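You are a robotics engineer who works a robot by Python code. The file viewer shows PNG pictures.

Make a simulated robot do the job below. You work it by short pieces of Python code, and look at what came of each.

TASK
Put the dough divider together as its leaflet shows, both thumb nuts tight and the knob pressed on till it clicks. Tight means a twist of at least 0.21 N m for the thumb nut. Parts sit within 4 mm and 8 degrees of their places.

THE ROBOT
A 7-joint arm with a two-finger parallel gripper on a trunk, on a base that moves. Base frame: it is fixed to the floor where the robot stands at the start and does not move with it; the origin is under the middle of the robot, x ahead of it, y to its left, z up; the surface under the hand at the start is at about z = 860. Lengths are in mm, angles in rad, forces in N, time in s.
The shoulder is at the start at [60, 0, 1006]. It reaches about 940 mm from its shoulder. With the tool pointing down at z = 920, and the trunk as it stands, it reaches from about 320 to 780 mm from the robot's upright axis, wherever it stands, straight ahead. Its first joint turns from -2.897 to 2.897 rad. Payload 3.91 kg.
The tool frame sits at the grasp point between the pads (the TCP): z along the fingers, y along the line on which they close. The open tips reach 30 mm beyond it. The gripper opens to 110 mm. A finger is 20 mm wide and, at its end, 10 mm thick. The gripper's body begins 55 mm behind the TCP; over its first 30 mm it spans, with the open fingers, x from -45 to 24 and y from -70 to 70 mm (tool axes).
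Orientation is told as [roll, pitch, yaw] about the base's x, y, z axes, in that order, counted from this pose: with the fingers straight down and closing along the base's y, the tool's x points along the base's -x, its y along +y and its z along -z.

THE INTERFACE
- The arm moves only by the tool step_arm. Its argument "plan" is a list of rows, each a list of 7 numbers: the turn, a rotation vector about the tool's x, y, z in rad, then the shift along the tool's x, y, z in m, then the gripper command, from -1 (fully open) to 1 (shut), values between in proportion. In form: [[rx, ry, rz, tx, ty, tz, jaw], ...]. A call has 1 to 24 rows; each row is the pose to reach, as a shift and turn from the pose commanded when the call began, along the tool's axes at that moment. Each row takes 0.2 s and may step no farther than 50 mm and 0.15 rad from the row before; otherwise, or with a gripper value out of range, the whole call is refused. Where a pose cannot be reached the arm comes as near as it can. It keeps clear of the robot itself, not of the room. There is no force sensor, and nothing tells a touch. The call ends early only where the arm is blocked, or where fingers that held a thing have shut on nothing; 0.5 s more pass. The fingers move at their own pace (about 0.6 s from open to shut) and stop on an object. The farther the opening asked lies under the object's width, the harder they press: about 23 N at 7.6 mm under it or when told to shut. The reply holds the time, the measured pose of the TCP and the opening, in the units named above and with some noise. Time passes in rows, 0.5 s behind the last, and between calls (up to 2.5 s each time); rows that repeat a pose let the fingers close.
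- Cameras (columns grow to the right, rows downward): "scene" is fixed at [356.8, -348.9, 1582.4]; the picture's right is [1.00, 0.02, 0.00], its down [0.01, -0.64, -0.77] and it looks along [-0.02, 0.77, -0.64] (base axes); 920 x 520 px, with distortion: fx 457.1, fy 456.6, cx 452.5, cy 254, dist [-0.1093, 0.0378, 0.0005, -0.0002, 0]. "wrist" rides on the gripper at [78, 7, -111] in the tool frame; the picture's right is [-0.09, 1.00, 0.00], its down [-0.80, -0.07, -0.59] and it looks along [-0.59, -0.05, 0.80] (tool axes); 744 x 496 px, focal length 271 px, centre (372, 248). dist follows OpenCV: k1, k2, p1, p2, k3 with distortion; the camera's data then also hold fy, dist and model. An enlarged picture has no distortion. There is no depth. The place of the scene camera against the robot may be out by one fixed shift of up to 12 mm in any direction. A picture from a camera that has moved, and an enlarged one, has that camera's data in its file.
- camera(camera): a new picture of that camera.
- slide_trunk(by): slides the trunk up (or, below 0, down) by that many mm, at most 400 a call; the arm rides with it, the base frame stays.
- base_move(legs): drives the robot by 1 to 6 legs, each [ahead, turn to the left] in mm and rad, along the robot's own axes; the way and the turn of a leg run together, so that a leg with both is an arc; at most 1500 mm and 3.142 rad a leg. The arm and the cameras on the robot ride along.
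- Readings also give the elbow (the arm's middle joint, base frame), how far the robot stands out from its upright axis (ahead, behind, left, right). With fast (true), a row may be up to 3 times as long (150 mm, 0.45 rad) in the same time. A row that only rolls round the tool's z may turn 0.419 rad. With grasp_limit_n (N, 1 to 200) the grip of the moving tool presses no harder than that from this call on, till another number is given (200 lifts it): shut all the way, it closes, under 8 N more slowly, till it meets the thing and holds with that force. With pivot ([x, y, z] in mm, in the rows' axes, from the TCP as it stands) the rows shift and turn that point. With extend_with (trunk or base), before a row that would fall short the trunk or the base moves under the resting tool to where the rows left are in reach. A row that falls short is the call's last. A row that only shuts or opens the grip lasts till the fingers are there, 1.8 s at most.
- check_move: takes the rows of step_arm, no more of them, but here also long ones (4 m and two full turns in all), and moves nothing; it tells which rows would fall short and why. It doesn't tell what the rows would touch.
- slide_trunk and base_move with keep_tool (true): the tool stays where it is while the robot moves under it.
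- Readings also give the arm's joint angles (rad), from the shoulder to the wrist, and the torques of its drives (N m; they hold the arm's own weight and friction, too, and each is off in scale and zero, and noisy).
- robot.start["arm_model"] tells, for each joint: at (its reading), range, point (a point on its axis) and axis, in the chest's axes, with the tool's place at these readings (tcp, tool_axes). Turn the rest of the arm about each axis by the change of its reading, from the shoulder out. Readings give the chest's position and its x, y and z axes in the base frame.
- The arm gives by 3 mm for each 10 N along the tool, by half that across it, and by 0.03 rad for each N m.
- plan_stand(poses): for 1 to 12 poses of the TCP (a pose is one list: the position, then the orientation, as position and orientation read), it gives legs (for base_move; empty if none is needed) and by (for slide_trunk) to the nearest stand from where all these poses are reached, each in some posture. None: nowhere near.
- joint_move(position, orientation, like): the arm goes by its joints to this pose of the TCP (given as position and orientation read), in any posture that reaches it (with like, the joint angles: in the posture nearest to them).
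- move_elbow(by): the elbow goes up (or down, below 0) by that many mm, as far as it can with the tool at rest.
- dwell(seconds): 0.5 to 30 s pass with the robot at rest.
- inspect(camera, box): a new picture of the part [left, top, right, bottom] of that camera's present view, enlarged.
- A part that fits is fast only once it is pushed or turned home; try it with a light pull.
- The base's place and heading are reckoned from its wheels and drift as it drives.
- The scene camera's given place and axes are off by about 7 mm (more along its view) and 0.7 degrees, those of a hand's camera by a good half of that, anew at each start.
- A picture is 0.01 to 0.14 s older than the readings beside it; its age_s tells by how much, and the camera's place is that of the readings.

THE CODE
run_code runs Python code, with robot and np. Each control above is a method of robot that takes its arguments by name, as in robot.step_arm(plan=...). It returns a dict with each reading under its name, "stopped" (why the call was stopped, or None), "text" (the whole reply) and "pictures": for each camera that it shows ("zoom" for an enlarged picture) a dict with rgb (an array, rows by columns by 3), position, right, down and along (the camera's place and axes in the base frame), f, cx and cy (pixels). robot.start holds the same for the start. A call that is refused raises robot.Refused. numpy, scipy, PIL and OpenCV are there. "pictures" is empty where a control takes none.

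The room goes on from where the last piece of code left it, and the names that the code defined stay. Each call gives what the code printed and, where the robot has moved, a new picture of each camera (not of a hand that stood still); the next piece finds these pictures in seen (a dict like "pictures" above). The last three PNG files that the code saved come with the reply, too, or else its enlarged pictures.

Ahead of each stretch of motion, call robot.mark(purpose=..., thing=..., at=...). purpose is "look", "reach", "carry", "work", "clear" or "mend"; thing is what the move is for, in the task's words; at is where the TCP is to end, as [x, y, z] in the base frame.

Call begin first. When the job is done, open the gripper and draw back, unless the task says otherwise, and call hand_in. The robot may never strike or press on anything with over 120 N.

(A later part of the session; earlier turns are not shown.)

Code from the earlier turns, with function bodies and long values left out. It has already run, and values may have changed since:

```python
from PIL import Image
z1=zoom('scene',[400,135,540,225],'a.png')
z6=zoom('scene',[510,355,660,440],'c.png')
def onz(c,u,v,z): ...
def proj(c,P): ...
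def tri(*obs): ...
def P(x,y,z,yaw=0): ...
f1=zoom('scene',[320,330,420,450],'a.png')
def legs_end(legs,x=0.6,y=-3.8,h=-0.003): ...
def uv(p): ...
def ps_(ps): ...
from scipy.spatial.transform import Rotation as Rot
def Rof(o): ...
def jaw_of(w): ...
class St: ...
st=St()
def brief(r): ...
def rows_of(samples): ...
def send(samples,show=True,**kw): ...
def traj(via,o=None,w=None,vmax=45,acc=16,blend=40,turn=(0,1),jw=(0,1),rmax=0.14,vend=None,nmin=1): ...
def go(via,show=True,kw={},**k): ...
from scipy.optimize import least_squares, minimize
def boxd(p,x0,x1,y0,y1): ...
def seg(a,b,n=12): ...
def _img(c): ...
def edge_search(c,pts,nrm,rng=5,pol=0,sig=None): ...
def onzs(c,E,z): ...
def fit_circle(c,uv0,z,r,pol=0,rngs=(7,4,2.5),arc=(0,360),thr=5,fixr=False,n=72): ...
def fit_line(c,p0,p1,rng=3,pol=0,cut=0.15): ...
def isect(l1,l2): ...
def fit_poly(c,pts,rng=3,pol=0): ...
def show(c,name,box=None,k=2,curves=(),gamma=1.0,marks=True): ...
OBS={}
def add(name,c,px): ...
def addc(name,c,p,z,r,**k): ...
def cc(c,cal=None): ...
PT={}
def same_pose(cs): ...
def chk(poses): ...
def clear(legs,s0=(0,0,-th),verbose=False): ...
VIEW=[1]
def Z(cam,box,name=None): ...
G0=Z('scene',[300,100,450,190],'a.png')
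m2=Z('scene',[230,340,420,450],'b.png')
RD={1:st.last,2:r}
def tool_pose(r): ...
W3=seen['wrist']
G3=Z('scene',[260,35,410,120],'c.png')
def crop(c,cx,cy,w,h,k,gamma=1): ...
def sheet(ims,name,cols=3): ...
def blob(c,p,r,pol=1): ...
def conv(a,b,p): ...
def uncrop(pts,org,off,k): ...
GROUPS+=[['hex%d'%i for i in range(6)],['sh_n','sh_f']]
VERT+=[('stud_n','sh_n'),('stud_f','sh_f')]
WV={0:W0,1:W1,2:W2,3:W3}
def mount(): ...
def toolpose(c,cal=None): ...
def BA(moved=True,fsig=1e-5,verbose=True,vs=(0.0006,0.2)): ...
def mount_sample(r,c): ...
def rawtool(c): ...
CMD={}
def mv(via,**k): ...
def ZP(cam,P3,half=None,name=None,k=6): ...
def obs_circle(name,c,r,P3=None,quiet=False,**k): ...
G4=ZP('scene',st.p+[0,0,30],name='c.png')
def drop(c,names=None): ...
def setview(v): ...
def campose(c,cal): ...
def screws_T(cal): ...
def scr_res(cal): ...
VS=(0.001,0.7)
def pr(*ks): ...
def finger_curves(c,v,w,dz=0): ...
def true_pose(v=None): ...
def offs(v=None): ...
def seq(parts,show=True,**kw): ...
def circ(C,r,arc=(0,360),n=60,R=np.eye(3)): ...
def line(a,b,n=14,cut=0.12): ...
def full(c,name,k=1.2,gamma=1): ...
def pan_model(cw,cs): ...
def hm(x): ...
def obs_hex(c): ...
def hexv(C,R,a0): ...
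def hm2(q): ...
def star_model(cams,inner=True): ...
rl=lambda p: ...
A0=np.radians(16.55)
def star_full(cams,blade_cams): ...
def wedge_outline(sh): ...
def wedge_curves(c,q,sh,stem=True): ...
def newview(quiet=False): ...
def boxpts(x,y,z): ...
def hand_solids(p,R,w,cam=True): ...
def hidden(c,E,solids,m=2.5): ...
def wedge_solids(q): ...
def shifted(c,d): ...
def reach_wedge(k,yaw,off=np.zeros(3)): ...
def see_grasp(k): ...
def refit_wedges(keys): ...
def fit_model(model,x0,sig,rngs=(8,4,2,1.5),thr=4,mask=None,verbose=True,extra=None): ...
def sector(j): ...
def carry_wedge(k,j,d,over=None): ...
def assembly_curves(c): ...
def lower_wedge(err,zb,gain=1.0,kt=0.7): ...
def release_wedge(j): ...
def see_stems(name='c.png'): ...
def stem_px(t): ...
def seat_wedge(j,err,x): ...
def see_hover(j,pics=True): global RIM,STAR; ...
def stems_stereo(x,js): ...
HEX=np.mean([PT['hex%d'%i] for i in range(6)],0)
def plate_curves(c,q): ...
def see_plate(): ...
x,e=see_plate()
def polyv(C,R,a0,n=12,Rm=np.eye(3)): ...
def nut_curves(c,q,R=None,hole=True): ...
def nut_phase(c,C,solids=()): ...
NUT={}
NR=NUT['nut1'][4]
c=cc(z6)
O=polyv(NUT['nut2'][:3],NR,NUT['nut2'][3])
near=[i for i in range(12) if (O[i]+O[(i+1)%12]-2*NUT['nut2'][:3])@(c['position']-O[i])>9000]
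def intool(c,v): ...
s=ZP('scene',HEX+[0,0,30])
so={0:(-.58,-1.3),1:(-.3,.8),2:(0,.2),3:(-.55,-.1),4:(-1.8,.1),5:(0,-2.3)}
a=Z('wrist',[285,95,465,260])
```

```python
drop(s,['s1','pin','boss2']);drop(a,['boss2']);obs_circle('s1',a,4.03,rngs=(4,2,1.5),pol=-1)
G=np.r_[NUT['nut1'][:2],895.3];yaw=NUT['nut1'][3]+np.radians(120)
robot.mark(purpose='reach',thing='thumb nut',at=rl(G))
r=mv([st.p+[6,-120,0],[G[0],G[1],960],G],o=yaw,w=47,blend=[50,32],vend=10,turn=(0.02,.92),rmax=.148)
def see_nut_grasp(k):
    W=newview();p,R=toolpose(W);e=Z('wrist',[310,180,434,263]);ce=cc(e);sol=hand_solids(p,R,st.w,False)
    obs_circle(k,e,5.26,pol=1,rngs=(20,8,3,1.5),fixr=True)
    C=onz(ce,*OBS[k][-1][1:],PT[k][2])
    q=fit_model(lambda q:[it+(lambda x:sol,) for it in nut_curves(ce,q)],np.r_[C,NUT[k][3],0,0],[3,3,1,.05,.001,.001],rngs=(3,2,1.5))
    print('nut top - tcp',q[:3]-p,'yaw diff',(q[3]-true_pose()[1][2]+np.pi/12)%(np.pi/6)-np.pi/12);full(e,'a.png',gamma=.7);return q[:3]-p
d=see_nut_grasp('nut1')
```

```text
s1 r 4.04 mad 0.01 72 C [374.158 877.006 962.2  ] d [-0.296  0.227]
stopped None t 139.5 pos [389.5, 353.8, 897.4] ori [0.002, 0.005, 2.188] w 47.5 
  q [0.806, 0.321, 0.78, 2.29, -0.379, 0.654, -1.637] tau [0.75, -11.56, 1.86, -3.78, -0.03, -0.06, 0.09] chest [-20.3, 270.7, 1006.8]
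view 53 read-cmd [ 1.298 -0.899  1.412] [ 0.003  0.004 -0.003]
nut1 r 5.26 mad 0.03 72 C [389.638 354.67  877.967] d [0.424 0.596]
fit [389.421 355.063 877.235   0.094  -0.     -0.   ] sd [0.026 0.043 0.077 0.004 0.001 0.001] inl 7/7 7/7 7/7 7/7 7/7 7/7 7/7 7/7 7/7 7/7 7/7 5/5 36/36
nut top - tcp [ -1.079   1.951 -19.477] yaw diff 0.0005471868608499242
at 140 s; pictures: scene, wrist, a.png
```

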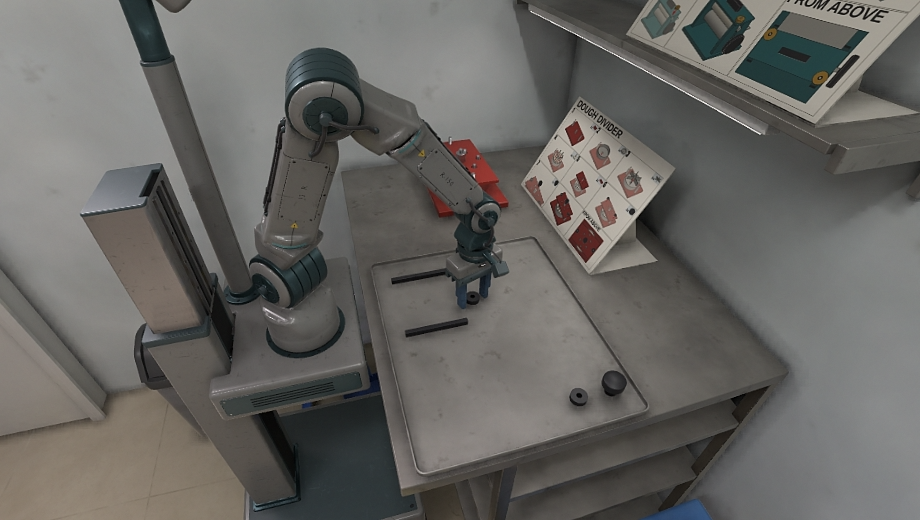

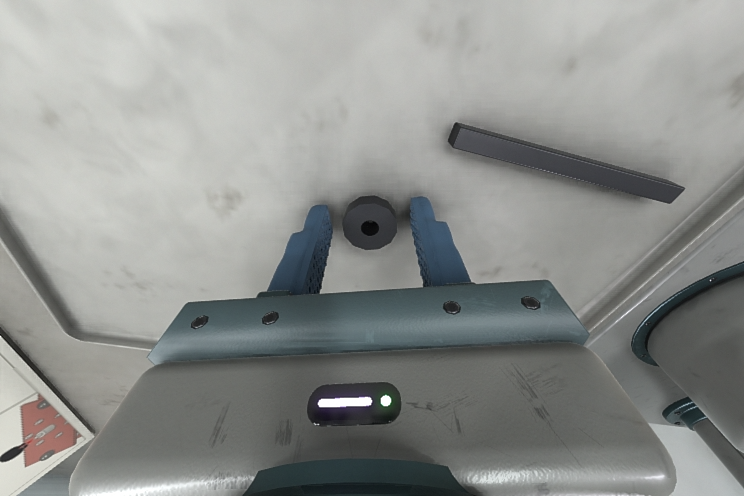

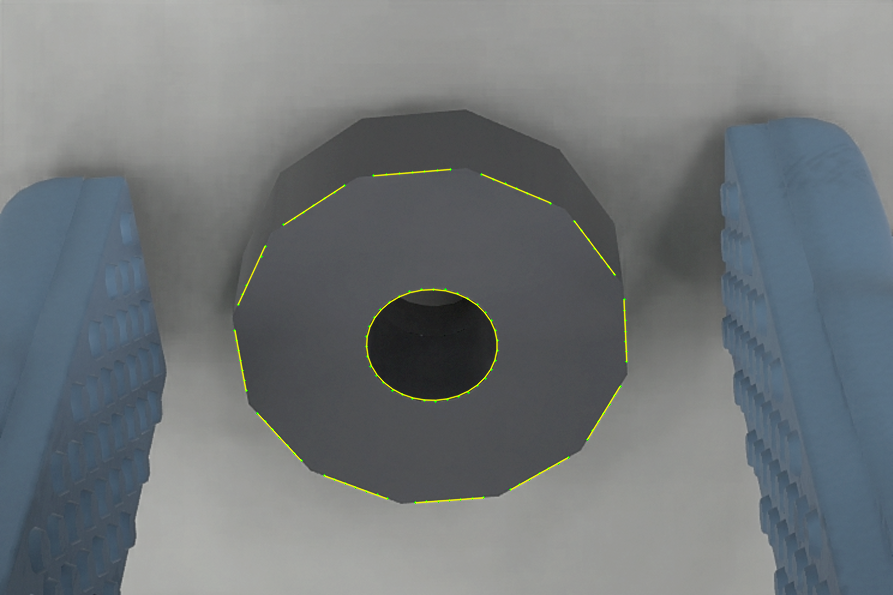

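```python
e=OBS['nut1'][-1][0];ce=cc(e);C=onz(ce,*OBS['nut1'][-1][1:],877.8);O=polyv(C,NR,NUT['nut1'][3]);near=np.argsort([-(O[i]+O[(i+1)%12]-2*C)@(ce['position']-C) for i in range(12)])[:3]
fit_model(lambda q:[(ce,line(O[i],O[(i+1)%12],7)-[0,0,q[0]],1) for i in near],[14.5],[2],rngs=(4,2))
OBS['nut1'].pop()
T=np.r_[PT['stud_n'][:2]-[0.5,-0.8],974+5+33.3];yaw2=4.0
chk([[*st.p[:2],960,st.o[2]],[T[0],T[1],1025,yaw2],[*T,yaw2]])
r=seq([dict(via=[st.p+[-0.9,1.6,-1.2]],w=39),dict(w=0)])
if not r['stopped'] and 28<r['width']<33:
    robot.mark(purpose='carry',thing='thumb nut',at=rl(T-[0,0,6]))
    r=mv([st.p+[0,0,55],[T[0]-2,T[1]-170,1030],[T[0],T[1],1030],T],o=yaw2,blend=[30,70,20],vend=9,turn=(0.06,.93),rmax=.148)
```

```text
fit [12.429] sd [0.05] inl 5/7 5/7 4/7
[np.float64(394.9391430415892), np.float64(716.0380660760852), np.float64(1012.3), 4.0] every row is in reach
stopped None t 140.3 pos [388.8, 353.3, 897.4] ori [0.001, 0.004, 2.187] w 29.9 
  q [0.803, 0.321, 0.778, 2.293, -0.38, 0.653, -1.632] tau [0.36, -9.44, 1.99, -3.59, -0.06, 0.02, 0.13] chest [-20.5, 270.7, 1006.8]
stopped None t 144.7 pos [394.2, 714.6, 1013.3] ori [0.0, 0.003, -2.284] w 29.9 
  q [0.086, 0.763, 1.11, 1.456, -0.691, 1.342, -2.639] tau [0.3, -17.74, 5.87, -5.24, -0.14, -0.05, 0.16] chest [-20.7, 270.5, 1004.8]
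at 145 s; pictures: scene, wrist
```

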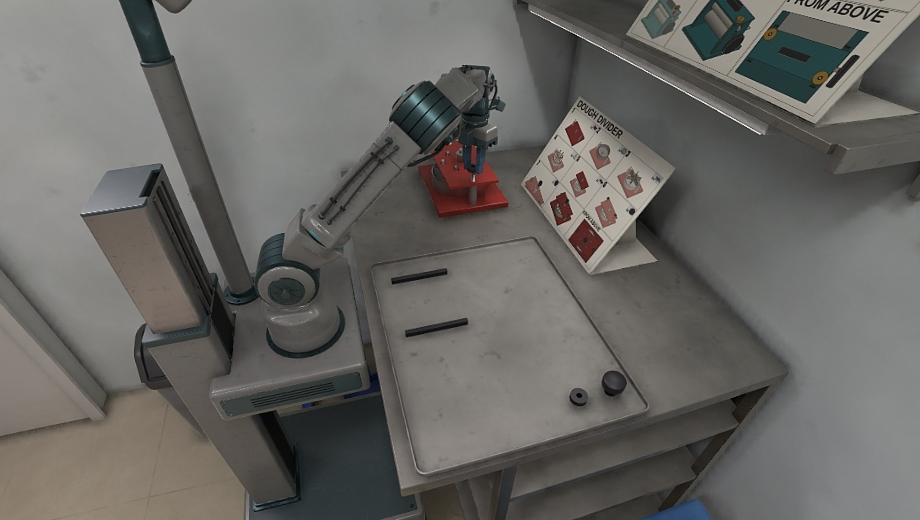

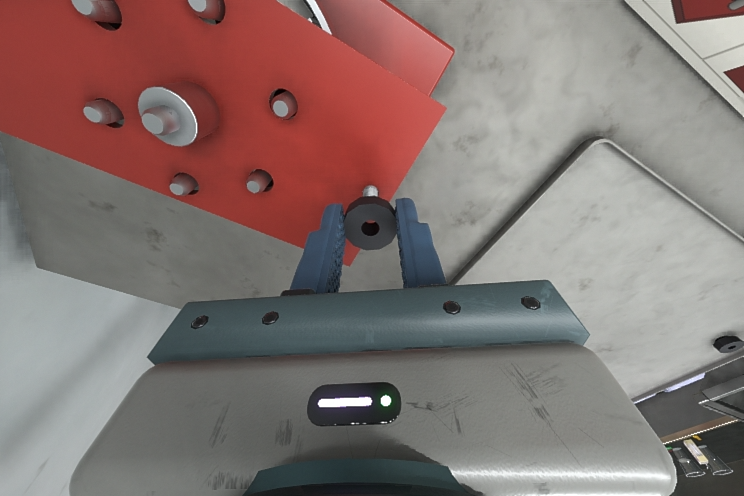

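```python
print('elbow',st.last['elbow'])
W=newview();a=Z('wrist',[70,50,310,210]);s=ZP('scene',PT['stud_n']+[0,0,10])
for k in ['s2','s3','s4','s5']: obs_circle(k,a,4.03,rngs=(6,3,1.5),pol=-1)
obs_circle('pin',a,4.52,rngs=(6,3,1.5),pol=-1)
SD=BA(vs=VS,fsig=0.003);pr('stud_n','stud_f','pin','s5')
def see_nut(shift=np.zeros(4),z0=19,s=None,Cg=None):
    W=WV[VIEW[0]];p,R=toolpose(W);p=p+shift[:3];e=Z('wrist',[310,180,434,263]);ce=shifted(cc(e),shift);w=max(st.w,30);sol=hand_solids(p,R,w,False);sol2=hand_solids(p,R,w,True)
    Cg=p-[0,0,z0] if Cg is None else Cg
    C=fit_circle(ce,proj(ce,Cg)[0],Cg[2],15.9,rngs=(16,8,4),fixr=True,thr=3)['C']
    def m(q): return [it+(lambda x:sol,) for it in nut_curves(ce,q)]+([it+(lambda x:sol2,) for it in nut_curves(cc(s),q)] if s else [])
    q=fit_model(m,np.r_[C,true_pose()[1][2],0,0],[3,3,2,.05,.01,.01],rngs=(4,2,1.5),thr=2.5)
    print('nut top',q[:3],'in tool',R.T@(q[:3]-p),'yaw in hand',(q[3]-true_pose()[1][2]+np.pi/12)%(np.pi/6)-np.pi/12,'tcp-cmd',p-st.p);full(e,'a.png',gamma=.7);return q
q=see_nut(s=s);print('nut-stud',q[:3]-PT['stud_n'])
Image.fromarray(crop(s,460,260,220,160,5,.7)).save('b.png')
```

```text
elbow [298.9, 379.2, 1269.2]
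view 55 read-cmd [-0.715 -1.263  1.682] [ 0.     0.003 -0.   ]
s2 r 4.05 mad 0.04 72 C [323.976 862.132 962.2  ] d [-0.932  0.765]
s3 r 4.06 mad 0.04 72 C [311.298 811.13  962.2  ] d [-0.965  0.637]
s4 r 4.03 mad 0.02 72 C [347.735 775.74  962.2  ] d [-1.029  0.808]
s5 r 4.02 mad 0.01 72 C [399.451 788.108 962.2  ] d [-0.959  0.764]
pin r 4.54 mad 0.03 72 C [361.293 825.034 990.05 ] d [-0.955  0.925]
w [-2.691 -4.748  0.91   1.356 -2.191 -3.917] +- [0.718 0.668 0.48  0.077 0.266 0.234]
s [ 1.429  1.634 -3.078 -0.151  1.908 13.388] +- [0.653 1.009 0.825 1.028 0.728 1.684]
T0 [-0.086 -0.045 -5.3   -0.144 -3.861  0.001] +- [0.287 0.289 1.025 0.788 0.756 0.272]
f [0.286 0.455] x [-1.216 -0.086 -0.102 -1.694] outliers,rms ([], np.float64(0.2538796136029928)) 
scr [-0.   0.2  0.1  0.2 -0.  -0.1 -0.  -0.2 -0.2 -0.3  0.  -0.2  0.   0.3  0.2  0.3 -0.1  0.  -0.   0.   0.   0.1 -0.  -0.1  0.4  0.1  0.2 -0.2 -0.1
  0.1]
{0: [-1.3, 0.0, 1.7, 0.5, 0.2, -0.4], 1: [0.2, -0.4, -1.5, -0.5, -0.2, 0.5], 3: [-0.2, 0.5, 0.2, 0.2, 0.3, -0.1], 4: [0.0, -0.4, -0.2, -0.8, -0.5, 0.1], 6: [0.3, -0.0, 0.1, 0.1, 0.6, 0.1], 8: [0.1, 0.0, 0.1, -0.3, 0.4, 0.2], 10: [-0.0, 0.6, 0.1, -0.4, -0.3, 0.4], 12: [-0.1, -0.2, -0.2, 0.4, -0.5, 0.4], 13: [-0.2, 0.1, 0.2, -0.2, -0.2, -0.3], 15: [0.1, -0.2, -0.5, 0.5, -0.7, -0.0], 28: [-0.2, -0.0, 0.4, -0.0, -0.2, 0.1], 41: [-0.1, -0.0, -0.1, -0.0, 0.3, -0.5], 46: [0.5, 0.3, 0.1, -0.5, 1.0, -0.3], 47: [0.2, 0.1, 0.0, 0.1, 0.4, -0.2], 52: [-0.1, -0.2, -0.0, 0.2, -0.3, 0.3], 55: [0.1, -0.2, 0.3, 0.8, -0.2, -0.3]}
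stud_n [395.336 715.23  974.019] [0.252 0.286 0.316]
stud_f [329.621 935.554 974.035] [0.32  0.408 0.354]
pin [362.043 824.889 989.675] [0.286 0.322 0.345]
s5 [400.264 787.97  961.83 ] [0.286 0.319 0.349]
fit [393.813 713.219 995.022   4.017   0.001  -0.005] sd [0.016 0.015 0.025 0.006 0.002 0.002] inl 7/7 6/6 5/5 7/7 7/7 7/7 2/2 5/5 7/7 7/7 36/36 7/7 3/3 7/7 4/4 25/25
nut top [393.813 713.219 995.022] in tool [-1.882 -0.026 18.64 ] yaw in hand 0.01678794896325808 tcp-cmd [ 0.076 -1.453  1.368]
nut-stud [-1.523 -2.011 21.003]
at 145 s; pictures: a.png, b.png
```

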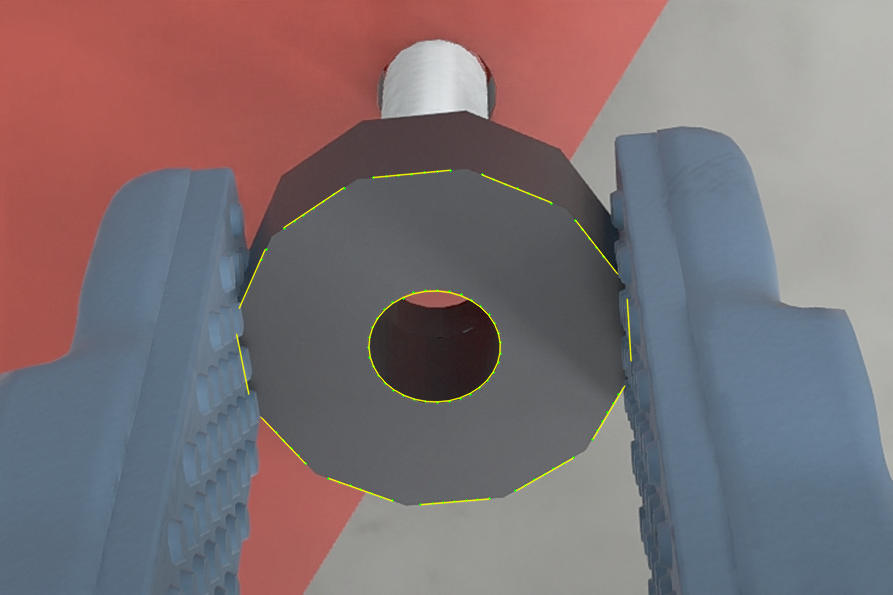

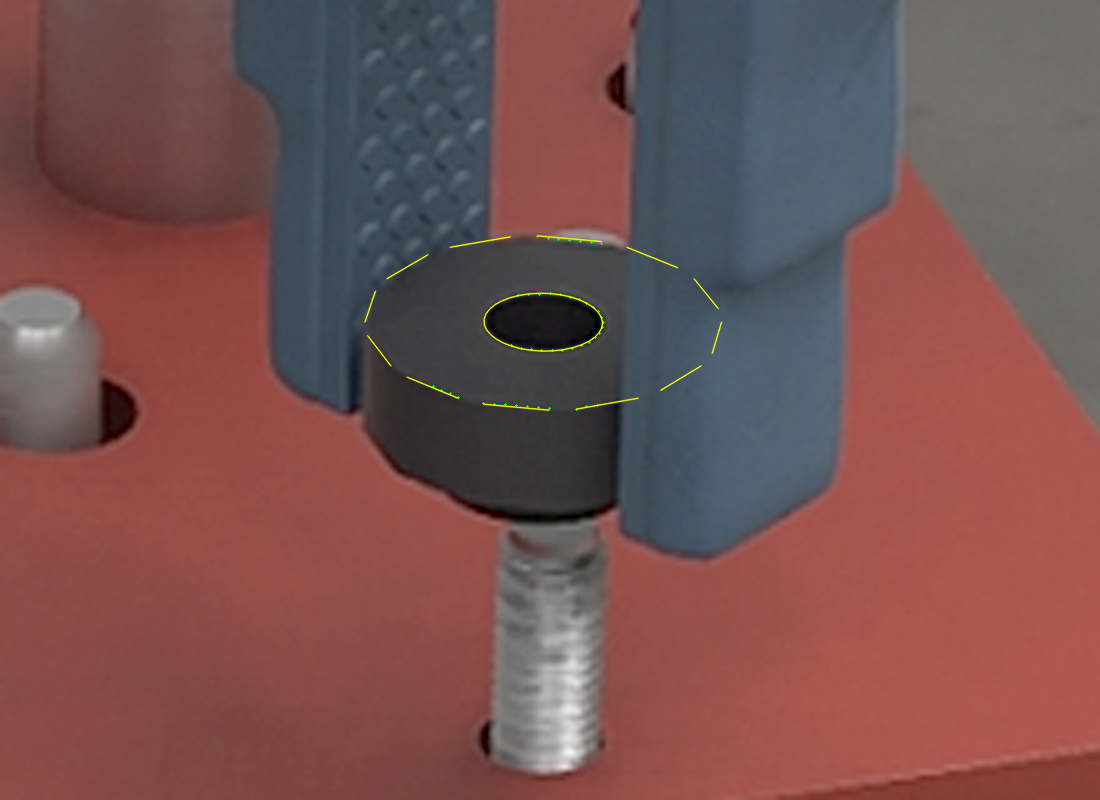

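```python
LM={'s0':4.03,'s1':4.03,'s2':4.03,'s3':4.03,'s4':4.03,'s5':4.03,'pin':4.52}
def locate(box=None,pic=None):
    W=newview();p,R=toolpose(W);cw=cc(W);sol=hand_solids(p,R,max(st.w,30),False)
    ks=[k for k in LM if (lambda E:12<E[0,0]<732 and 12<E[0,1]<280 and not hidden(cw,E,sol,9)[0])(proj(cw,PT[k]))]
    if len(ks)<2: print('no landmarks');return np.zeros(4)
    E=proj(cw,np.array([PT[k] for k in ks]));b=Z('wrist',[*np.maximum(E.min(0)-18,0),*np.minimum(E.max(0)+18,[744,496])]);cb=cc(b)
    x=fit_model(lambda x:[(shifted(cb,x),circ(PT[k],LM[k],n=30),0) for k in ks],np.zeros(4),[1,1,1,.001],rngs=(8,4,2,1.5),thr=3)
    if pic: full(b,pic)
    return x
r=seq([dict(via=[st.p+[1.4,1.8,-2],st.p+[1.4,1.8,-4]],acc=2,vmax=3,blend=1)])
sh=locate();s=ZP('scene',PT['stud_n']+[0,0,10]);q=see_nut(sh,s=s);print('nut-stud',q[:3]-PT['stud_n'])
Image.fromarray(crop(s,460,260,220,160,5,.7)).save('b.png')
```

```text
stopped None t 145.6 pos [396.1, 718.1, 1008.7] ori [0.0, 0.003, -2.284] w 29.9 
  q [0.077, 0.775, 1.101, 1.447, -0.696, 1.34, -2.639] tau [1.14, -18.58, 6.11, -4.58, -0.06, -0.07, 0.07] chest [-20.6, 270.4, 1004.8]
view 56 read-cmd [0.376 0.565 0.85 ] [ 0.     0.003 -0.   ]
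fit [ 0.731 -0.911  0.43   0.001] sd [0.031 0.029 0.041 0.   ] inl 20/28 27/30 27/30 30/30 30/30 27/30
fit [396.297 716.106 990.978   4.017   0.003  -0.006] sd [0.016 0.014 0.023 0.005 0.002 0.002] inl 7/7 5/5 5/5 7/7 7/7 7/7 2/2 5/5 7/7 7/7 36/36 7/7 3/3 7/7 4/4 25/25
nut top [396.297 716.106 990.978] in tool [-1.865  0.029 18.595] yaw in hand 0.01749216390421271 tcp-cmd [ 1.107 -0.346  1.279]
nut-stud [ 0.961  0.876 16.959]
at 146 s; pictures: scene, wrist, a.png, b.png
```

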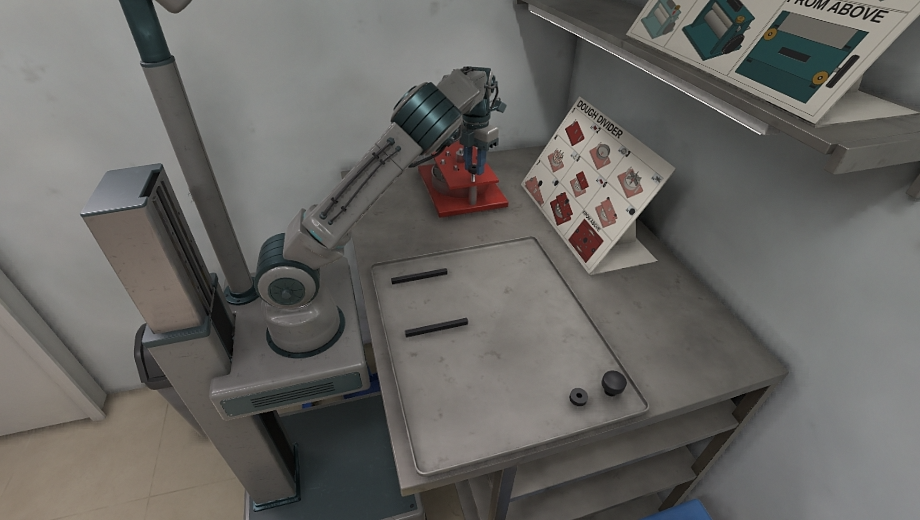

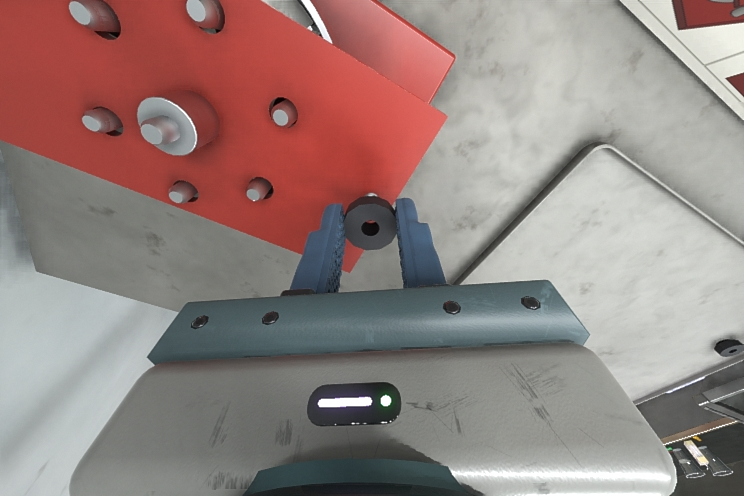

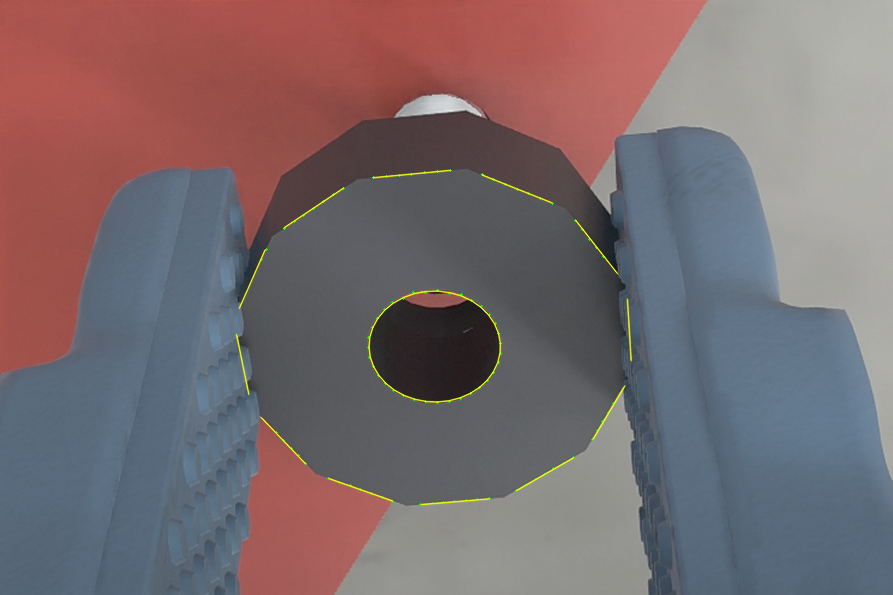

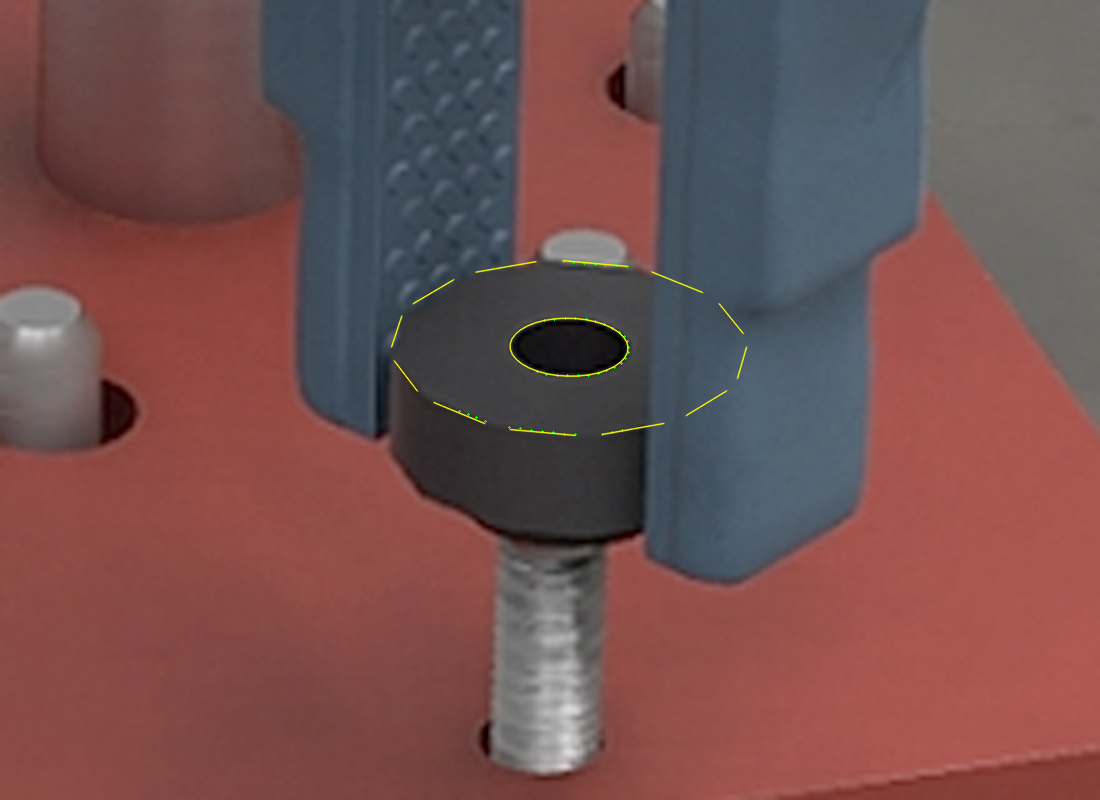

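```python
def nut_look(k,scene=True,**kw):
    sh=locate();s=ZP('scene',PT[k]+[0,0,2]);q=see_nut(sh,s=s if scene else None,**kw);print('nut-stud',q[:3]-PT[k],'bottom above plate',q[2]-15.4-952)
    Image.fromarray(crop(s,460,260,220,160,5,.7)).save('b.png');return q
r=seq([dict(via=[st.p+[-0.7,-0.6,-1],st.p+[-0.7,-0.6,-5.5]],acc=2,vmax=2,blend=.5)])
q=nut_look('stud_n')
```

```text
stopped None t 146.7 pos [396.5, 715.8, 1003.6] ori [0.0, 0.003, -2.284] w 29.9 
  q [0.079, 0.777, 1.098, 1.463, -0.7, 1.326, -2.634] tau [0.39, -18.45, 6.39, -4.71, -0.05, -0.09, 0.13] chest [-20.6, 270.5, 1004.8]
view 57 read-cmd [ 0.851 -1.05   0.939] [0.001 0.003 0.001]
fit [ 0.048  0.06   0.011 -0.001] sd [0.027 0.026 0.035 0.   ] inl 28/30 25/30 30/30 30/30 29/30
fit [395.273 714.899 985.057   4.017   0.     -0.005] sd [0.015 0.014 0.023 0.005 0.002 0.002] inl 7/7 6/6 6/6 7/7 7/7 7/7 2/2 5/5 7/7 7/7 36/36 7/7 3/3 7/7 4/4 25/25
nut top [395.273 714.899 985.057] in tool [-1.903 -0.092 18.688] yaw in hand 0.016252913980849826 tcp-cmd [ 0.9   -0.991  0.95 ]
nut-stud [-0.063 -0.331 11.038] bottom above plate 17.656809859469035
at 147 s; pictures: scene, wrist, a.png, b.png
```

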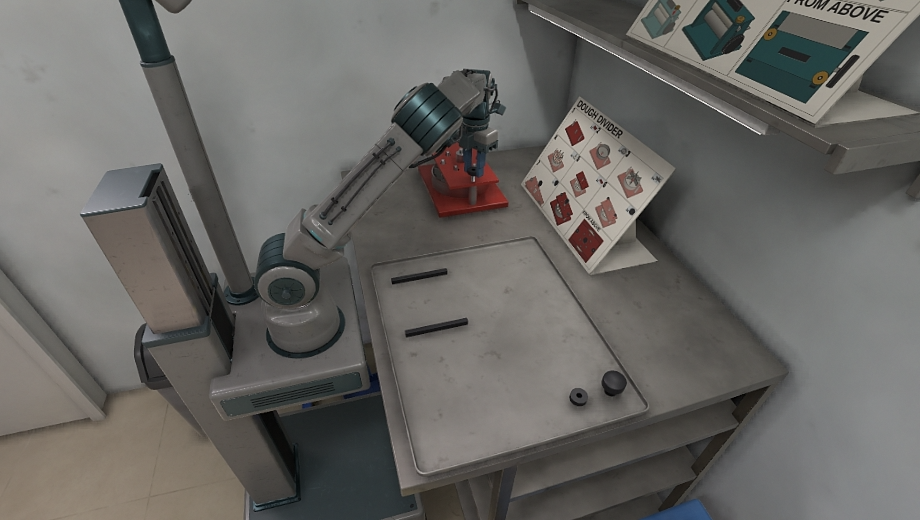

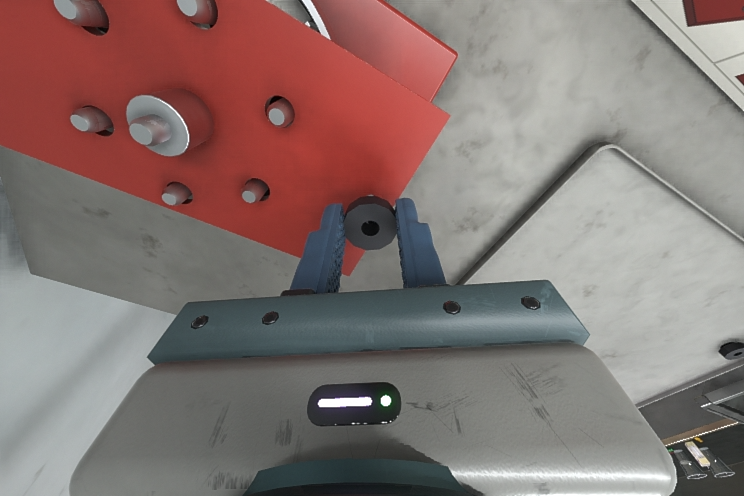

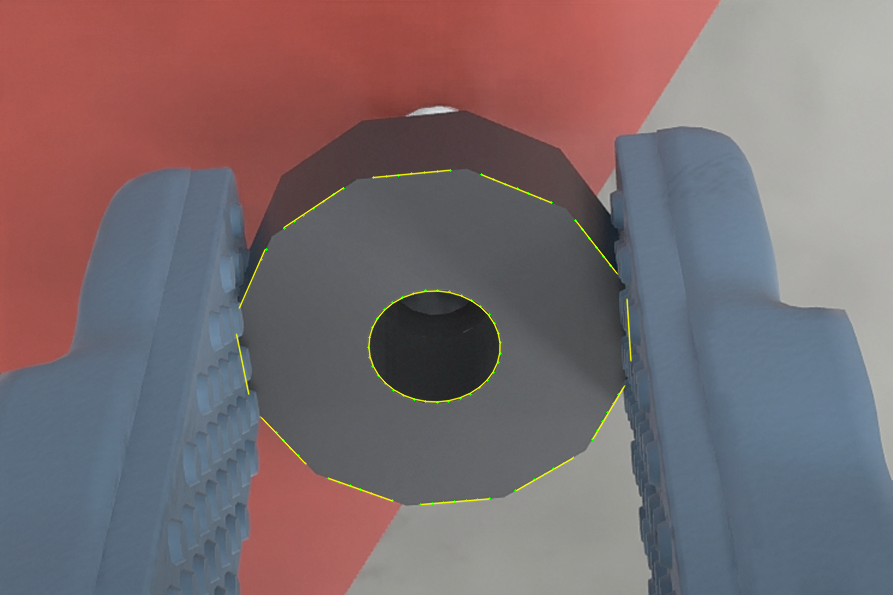

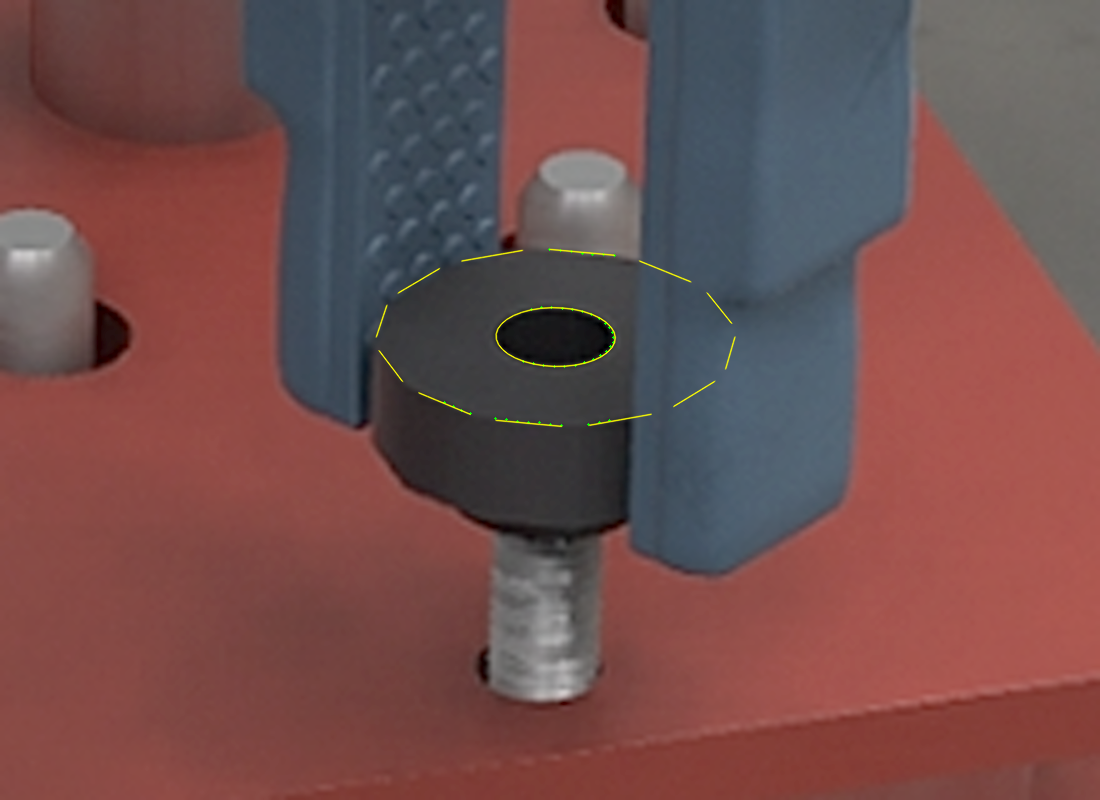

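```python
for i in range(4):
    h=q[2]-15.4-952;dz=min(4.5,h+0.5);z0=q[2]
    r=seq([dict(via=[st.p+[0,0,-dz]],acc=3,vmax=3)],show=False);print(r['joint torques'])
    q=nut_look('stud_n')
    if r['stopped'] or z0-q[2]<dz-0.9: print('resists');break
```

```text
[0.58, -18.7, 6.5, -5.04, -0.06, 0.01, 0.12]
view 58 read-cmd [0.957 0.495 0.982] [ 0.001  0.003 -0.001]
fit [-0.155 -1.294  0.03   0.001] sd [0.027 0.026 0.035 0.   ] inl 28/30 28/30 30/30 30/30 29/30
fit [395.243 714.998 980.597   4.017   0.001  -0.004] sd [0.015 0.014 0.023 0.005 0.002 0.002] inl 7/7 6/6 5/5 7/7 7/7 7/7 2/2 5/5 7/7 7/7 36/36 7/7 3/3 7/7 4/4 26/26
nut top [395.243 714.998 980.597] in tool [-1.929  0.018 18.71 ] yaw in hand 0.017498116699424138 tcp-cmd [ 0.802 -0.798  1.013]
nut-stud [-0.092 -0.232  6.578] bottom above plate 13.196987421505582
[0.73, -18.84, 6.63, -4.5, -0.03, -0.08, 0.12]
view 59 read-cmd [1.247 0.155 1.039] [0.    0.003 0.   ]
fit [-0.339 -0.545  0.1   -0.   ] sd [0.027 0.026 0.033 0.   ] inl 29/30 27/30 30/30 30/30 29/30
fit [395.315 715.528 976.334   4.017   0.001  -0.006] sd [0.016 0.015 0.024 0.005 0.002 0.002] inl 7/7 6/6 5/5 7/7 7/7 7/7 2/2 5/5 7/7 7/7 33/36 7/7 3/3 7/7 4/4 25/26
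nut top [395.315 715.528 976.334] in tool [-1.858 -0.075 18.599] yaw in hand 0.016395066175632245 tcp-cmd [ 0.908 -0.391  1.139]
nut-stud [-0.021  0.298  2.315] bottom above plate 8.933706782313834
[0.55, -18.24, 6.8, -3.57, 0.31, 0.25, 0.17]
view 60 read-cmd [0.626 0.102 0.65 ] [0.    0.004 0.   ]
fit [ 0.273 -0.863 -0.05   0.   ] sd [0.028 0.027 0.032 0.   ] inl 29/30 28/30 29/30 30/30 28/30
fit [395.481 715.322 971.444   4.025   0.005  -0.012] sd [0.02  0.018 0.034 0.006 0.002 0.002] inl 7/7 6/6 6/6 7/7 7/7 7/7 0/1 5/5 7/7 7/7 16/36 7/7 3/3 7/7 4/4 12/23
nut top [395.481 715.322 971.444] in tool [-1.647 -0.051 18.448] yaw in hand 0.025337794510442713 tcp-cmd [ 0.898 -0.761  0.6  ]
nut-stud [ 0.145  0.092 -2.575] bottom above plate 4.044212747013489
[-0.91, -13.06, 4.38, -0.98, 0.47, 0.16, 0.11]
view 61 read-cmd [1.034 0.105 5.099] [-0.     0.008 -0.   ]
fit [-0.131 -0.98   0.136 -0.001] sd [0.027 0.026 0.032 0.   ] inl 29/30 27/30 30/30 30/30 28/30
fit [395.424 715.256 971.422   4.024   0.003  -0.01 ] sd [0.019 0.017 0.031 0.006 0.002 0.002] inl 7/7 6/6 6/6 7/7 7/7 7/7 1/1 5/5 7/7 7/7 16/36 7/7 3/3 7/7 4/4 13/26
nut top [395.424 715.256 971.422] in tool [-1.716 -0.121 18.601] yaw in hand 0.024927701560712556 tcp-cmd [ 0.903 -0.875  5.236]
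nut-stud [ 0.088  0.025 -2.597] bottom above plate 4.021822122051958
resists
at 150 s; pictures: scene, wrist, a.png, b.png
```

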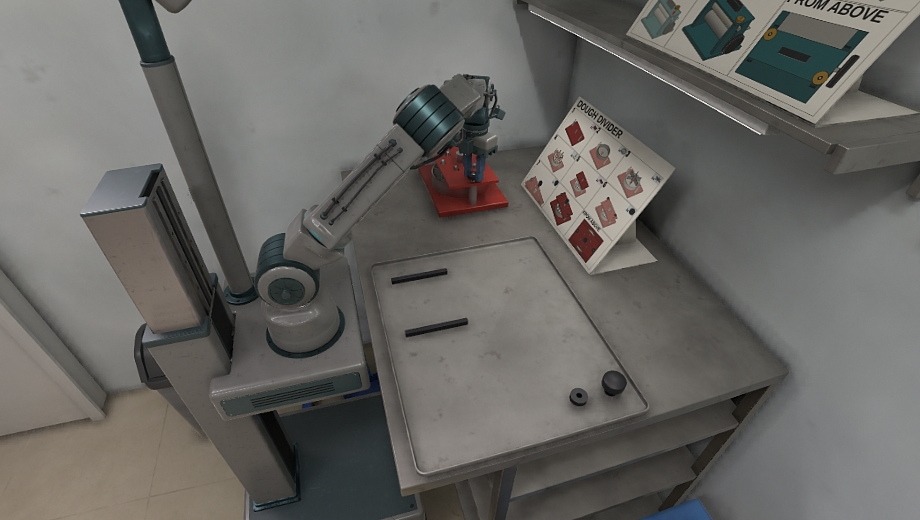

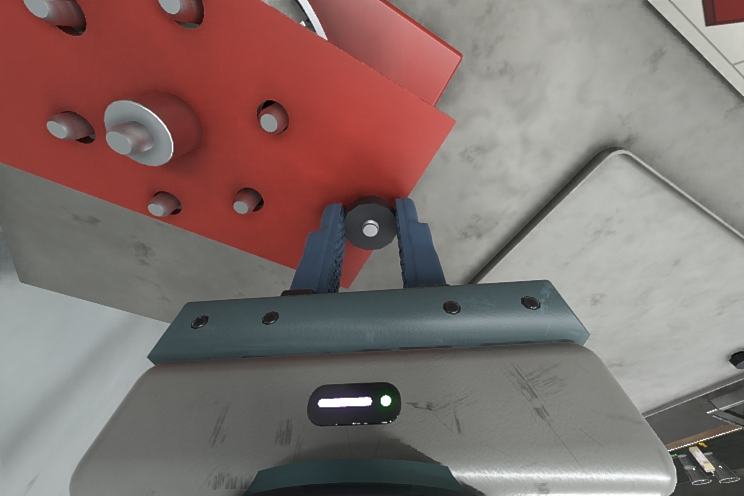

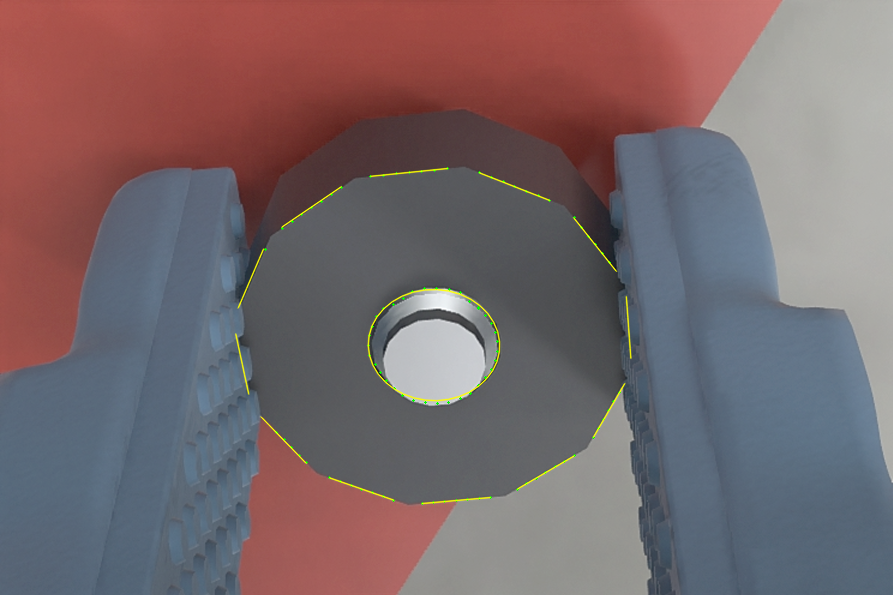

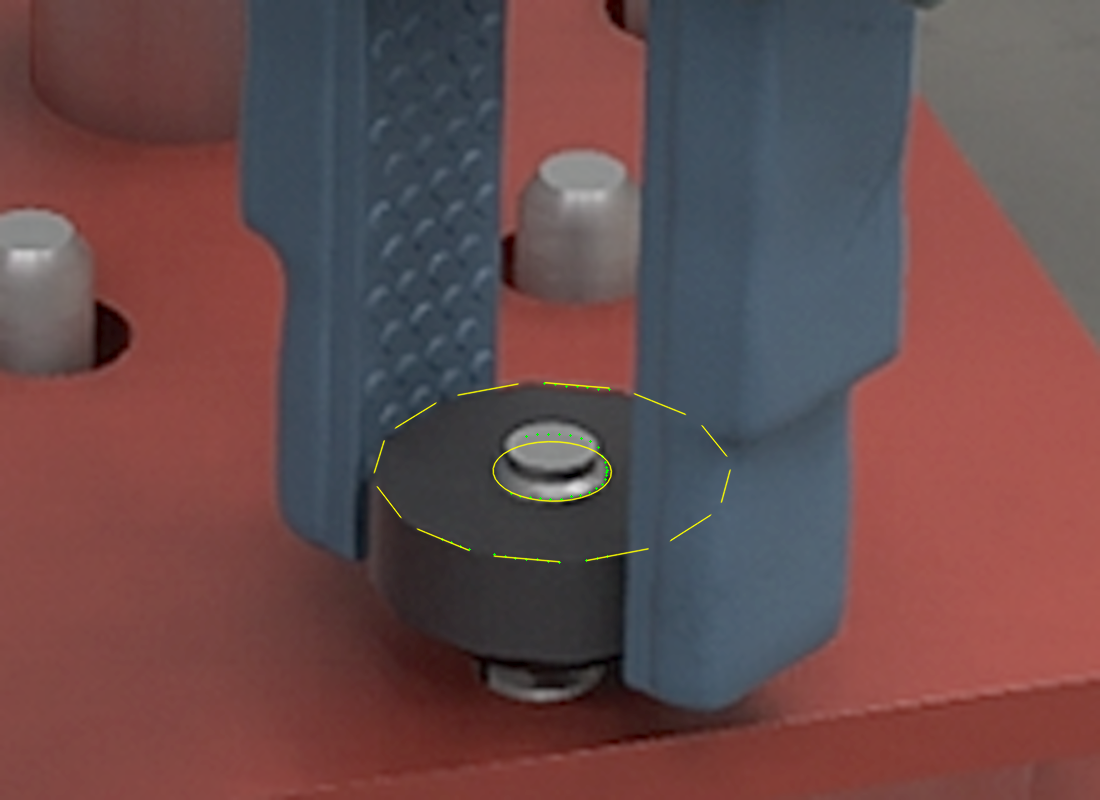

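```python
def turn_rows(ang,dz,t,step=0.36,dz0=0,w=None,ramp=0.16):
    """turn clockwise by ang about the upright through the tool point t"""
    ax=st.p+Rof(st.o)@np.r_[t,0]
    for n in range(1,60):
        i=np.arange(n);sp=np.minimum(step,np.minimum(ramp*(i+.8),ramp*(n-i-.2)))
        if sp.sum()>=abs(ang): break
    f=np.cumsum(sp)/sp.sum();S=[]
    for k in range(n):
        o=st.o-[0,0,ang*f[k]];S.append((ax-Rof(o)@np.r_[t,0]+[0,0,dz0+dz*f[k]],o,st.w if w is None else w))
    return S
def run(S,show=True,**kw):
    assert len(S)<=24,len(S)
    r=send(S,show,**kw);VIEW[0]+=1;RD[VIEW[0]]=r;CMD[VIEW[0]]=(st.p.copy(),st.o.copy());return r
print(st.o)
TN=np.array([-1.72,-0.08]);zA=q[2]
robot.mark(purpose='work',thing='thumb nut',at=rl([*PT['stud_n'][:2],986]))
r=run(turn_rows(np.pi,-1.2,TN,dz0=3.4))
q=nut_look('stud_n');print('advance',zA-q[2])
```

```text
[0. 0. 4.]
stopped None t 152.8 pos [393.4, 715.7, 990.1] ori [0.001, -0.007, 0.849] w 29.0 
  q [-0.311, 0.557, 0.386, 1.501, -0.22, 1.121, 0.185] tau [1.86, -17.59, 0.8, -3.47, -0.17, 1.28, 0.06] chest [-20.0, 271.0, 1006.9]
view 62 read-cmd [1.197 0.196 2.955] [ 0.002 -0.007 -0.009]
fit [-0.28  -1.656 -0.714  0.004] sd [0.1   0.107 0.114 0.001] inl 10/30 30/30
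fit [394.544 714.256 971.157   0.957  -0.009   0.011] sd [0.028 0.03  0.055 0.006 0.002 0.002] inl 7/7 3/3 6/6 7/7 7/7 7/7 7/7 7/7 7/7 22/30 6/6 4/4 7/7 7/18
nut top [394.544 714.256 971.157] in tool [-0.846  0.34  18.091] yaw in hand 0.10695450422222574 tcp-cmd [ 0.917 -1.46   2.241]
nut-stud [-0.791 -0.974 -2.862] bottom above plate 3.7570477543371226
advance 0.26477436771483553
at 153 s; pictures: scene, wrist, a.png, b.png
```

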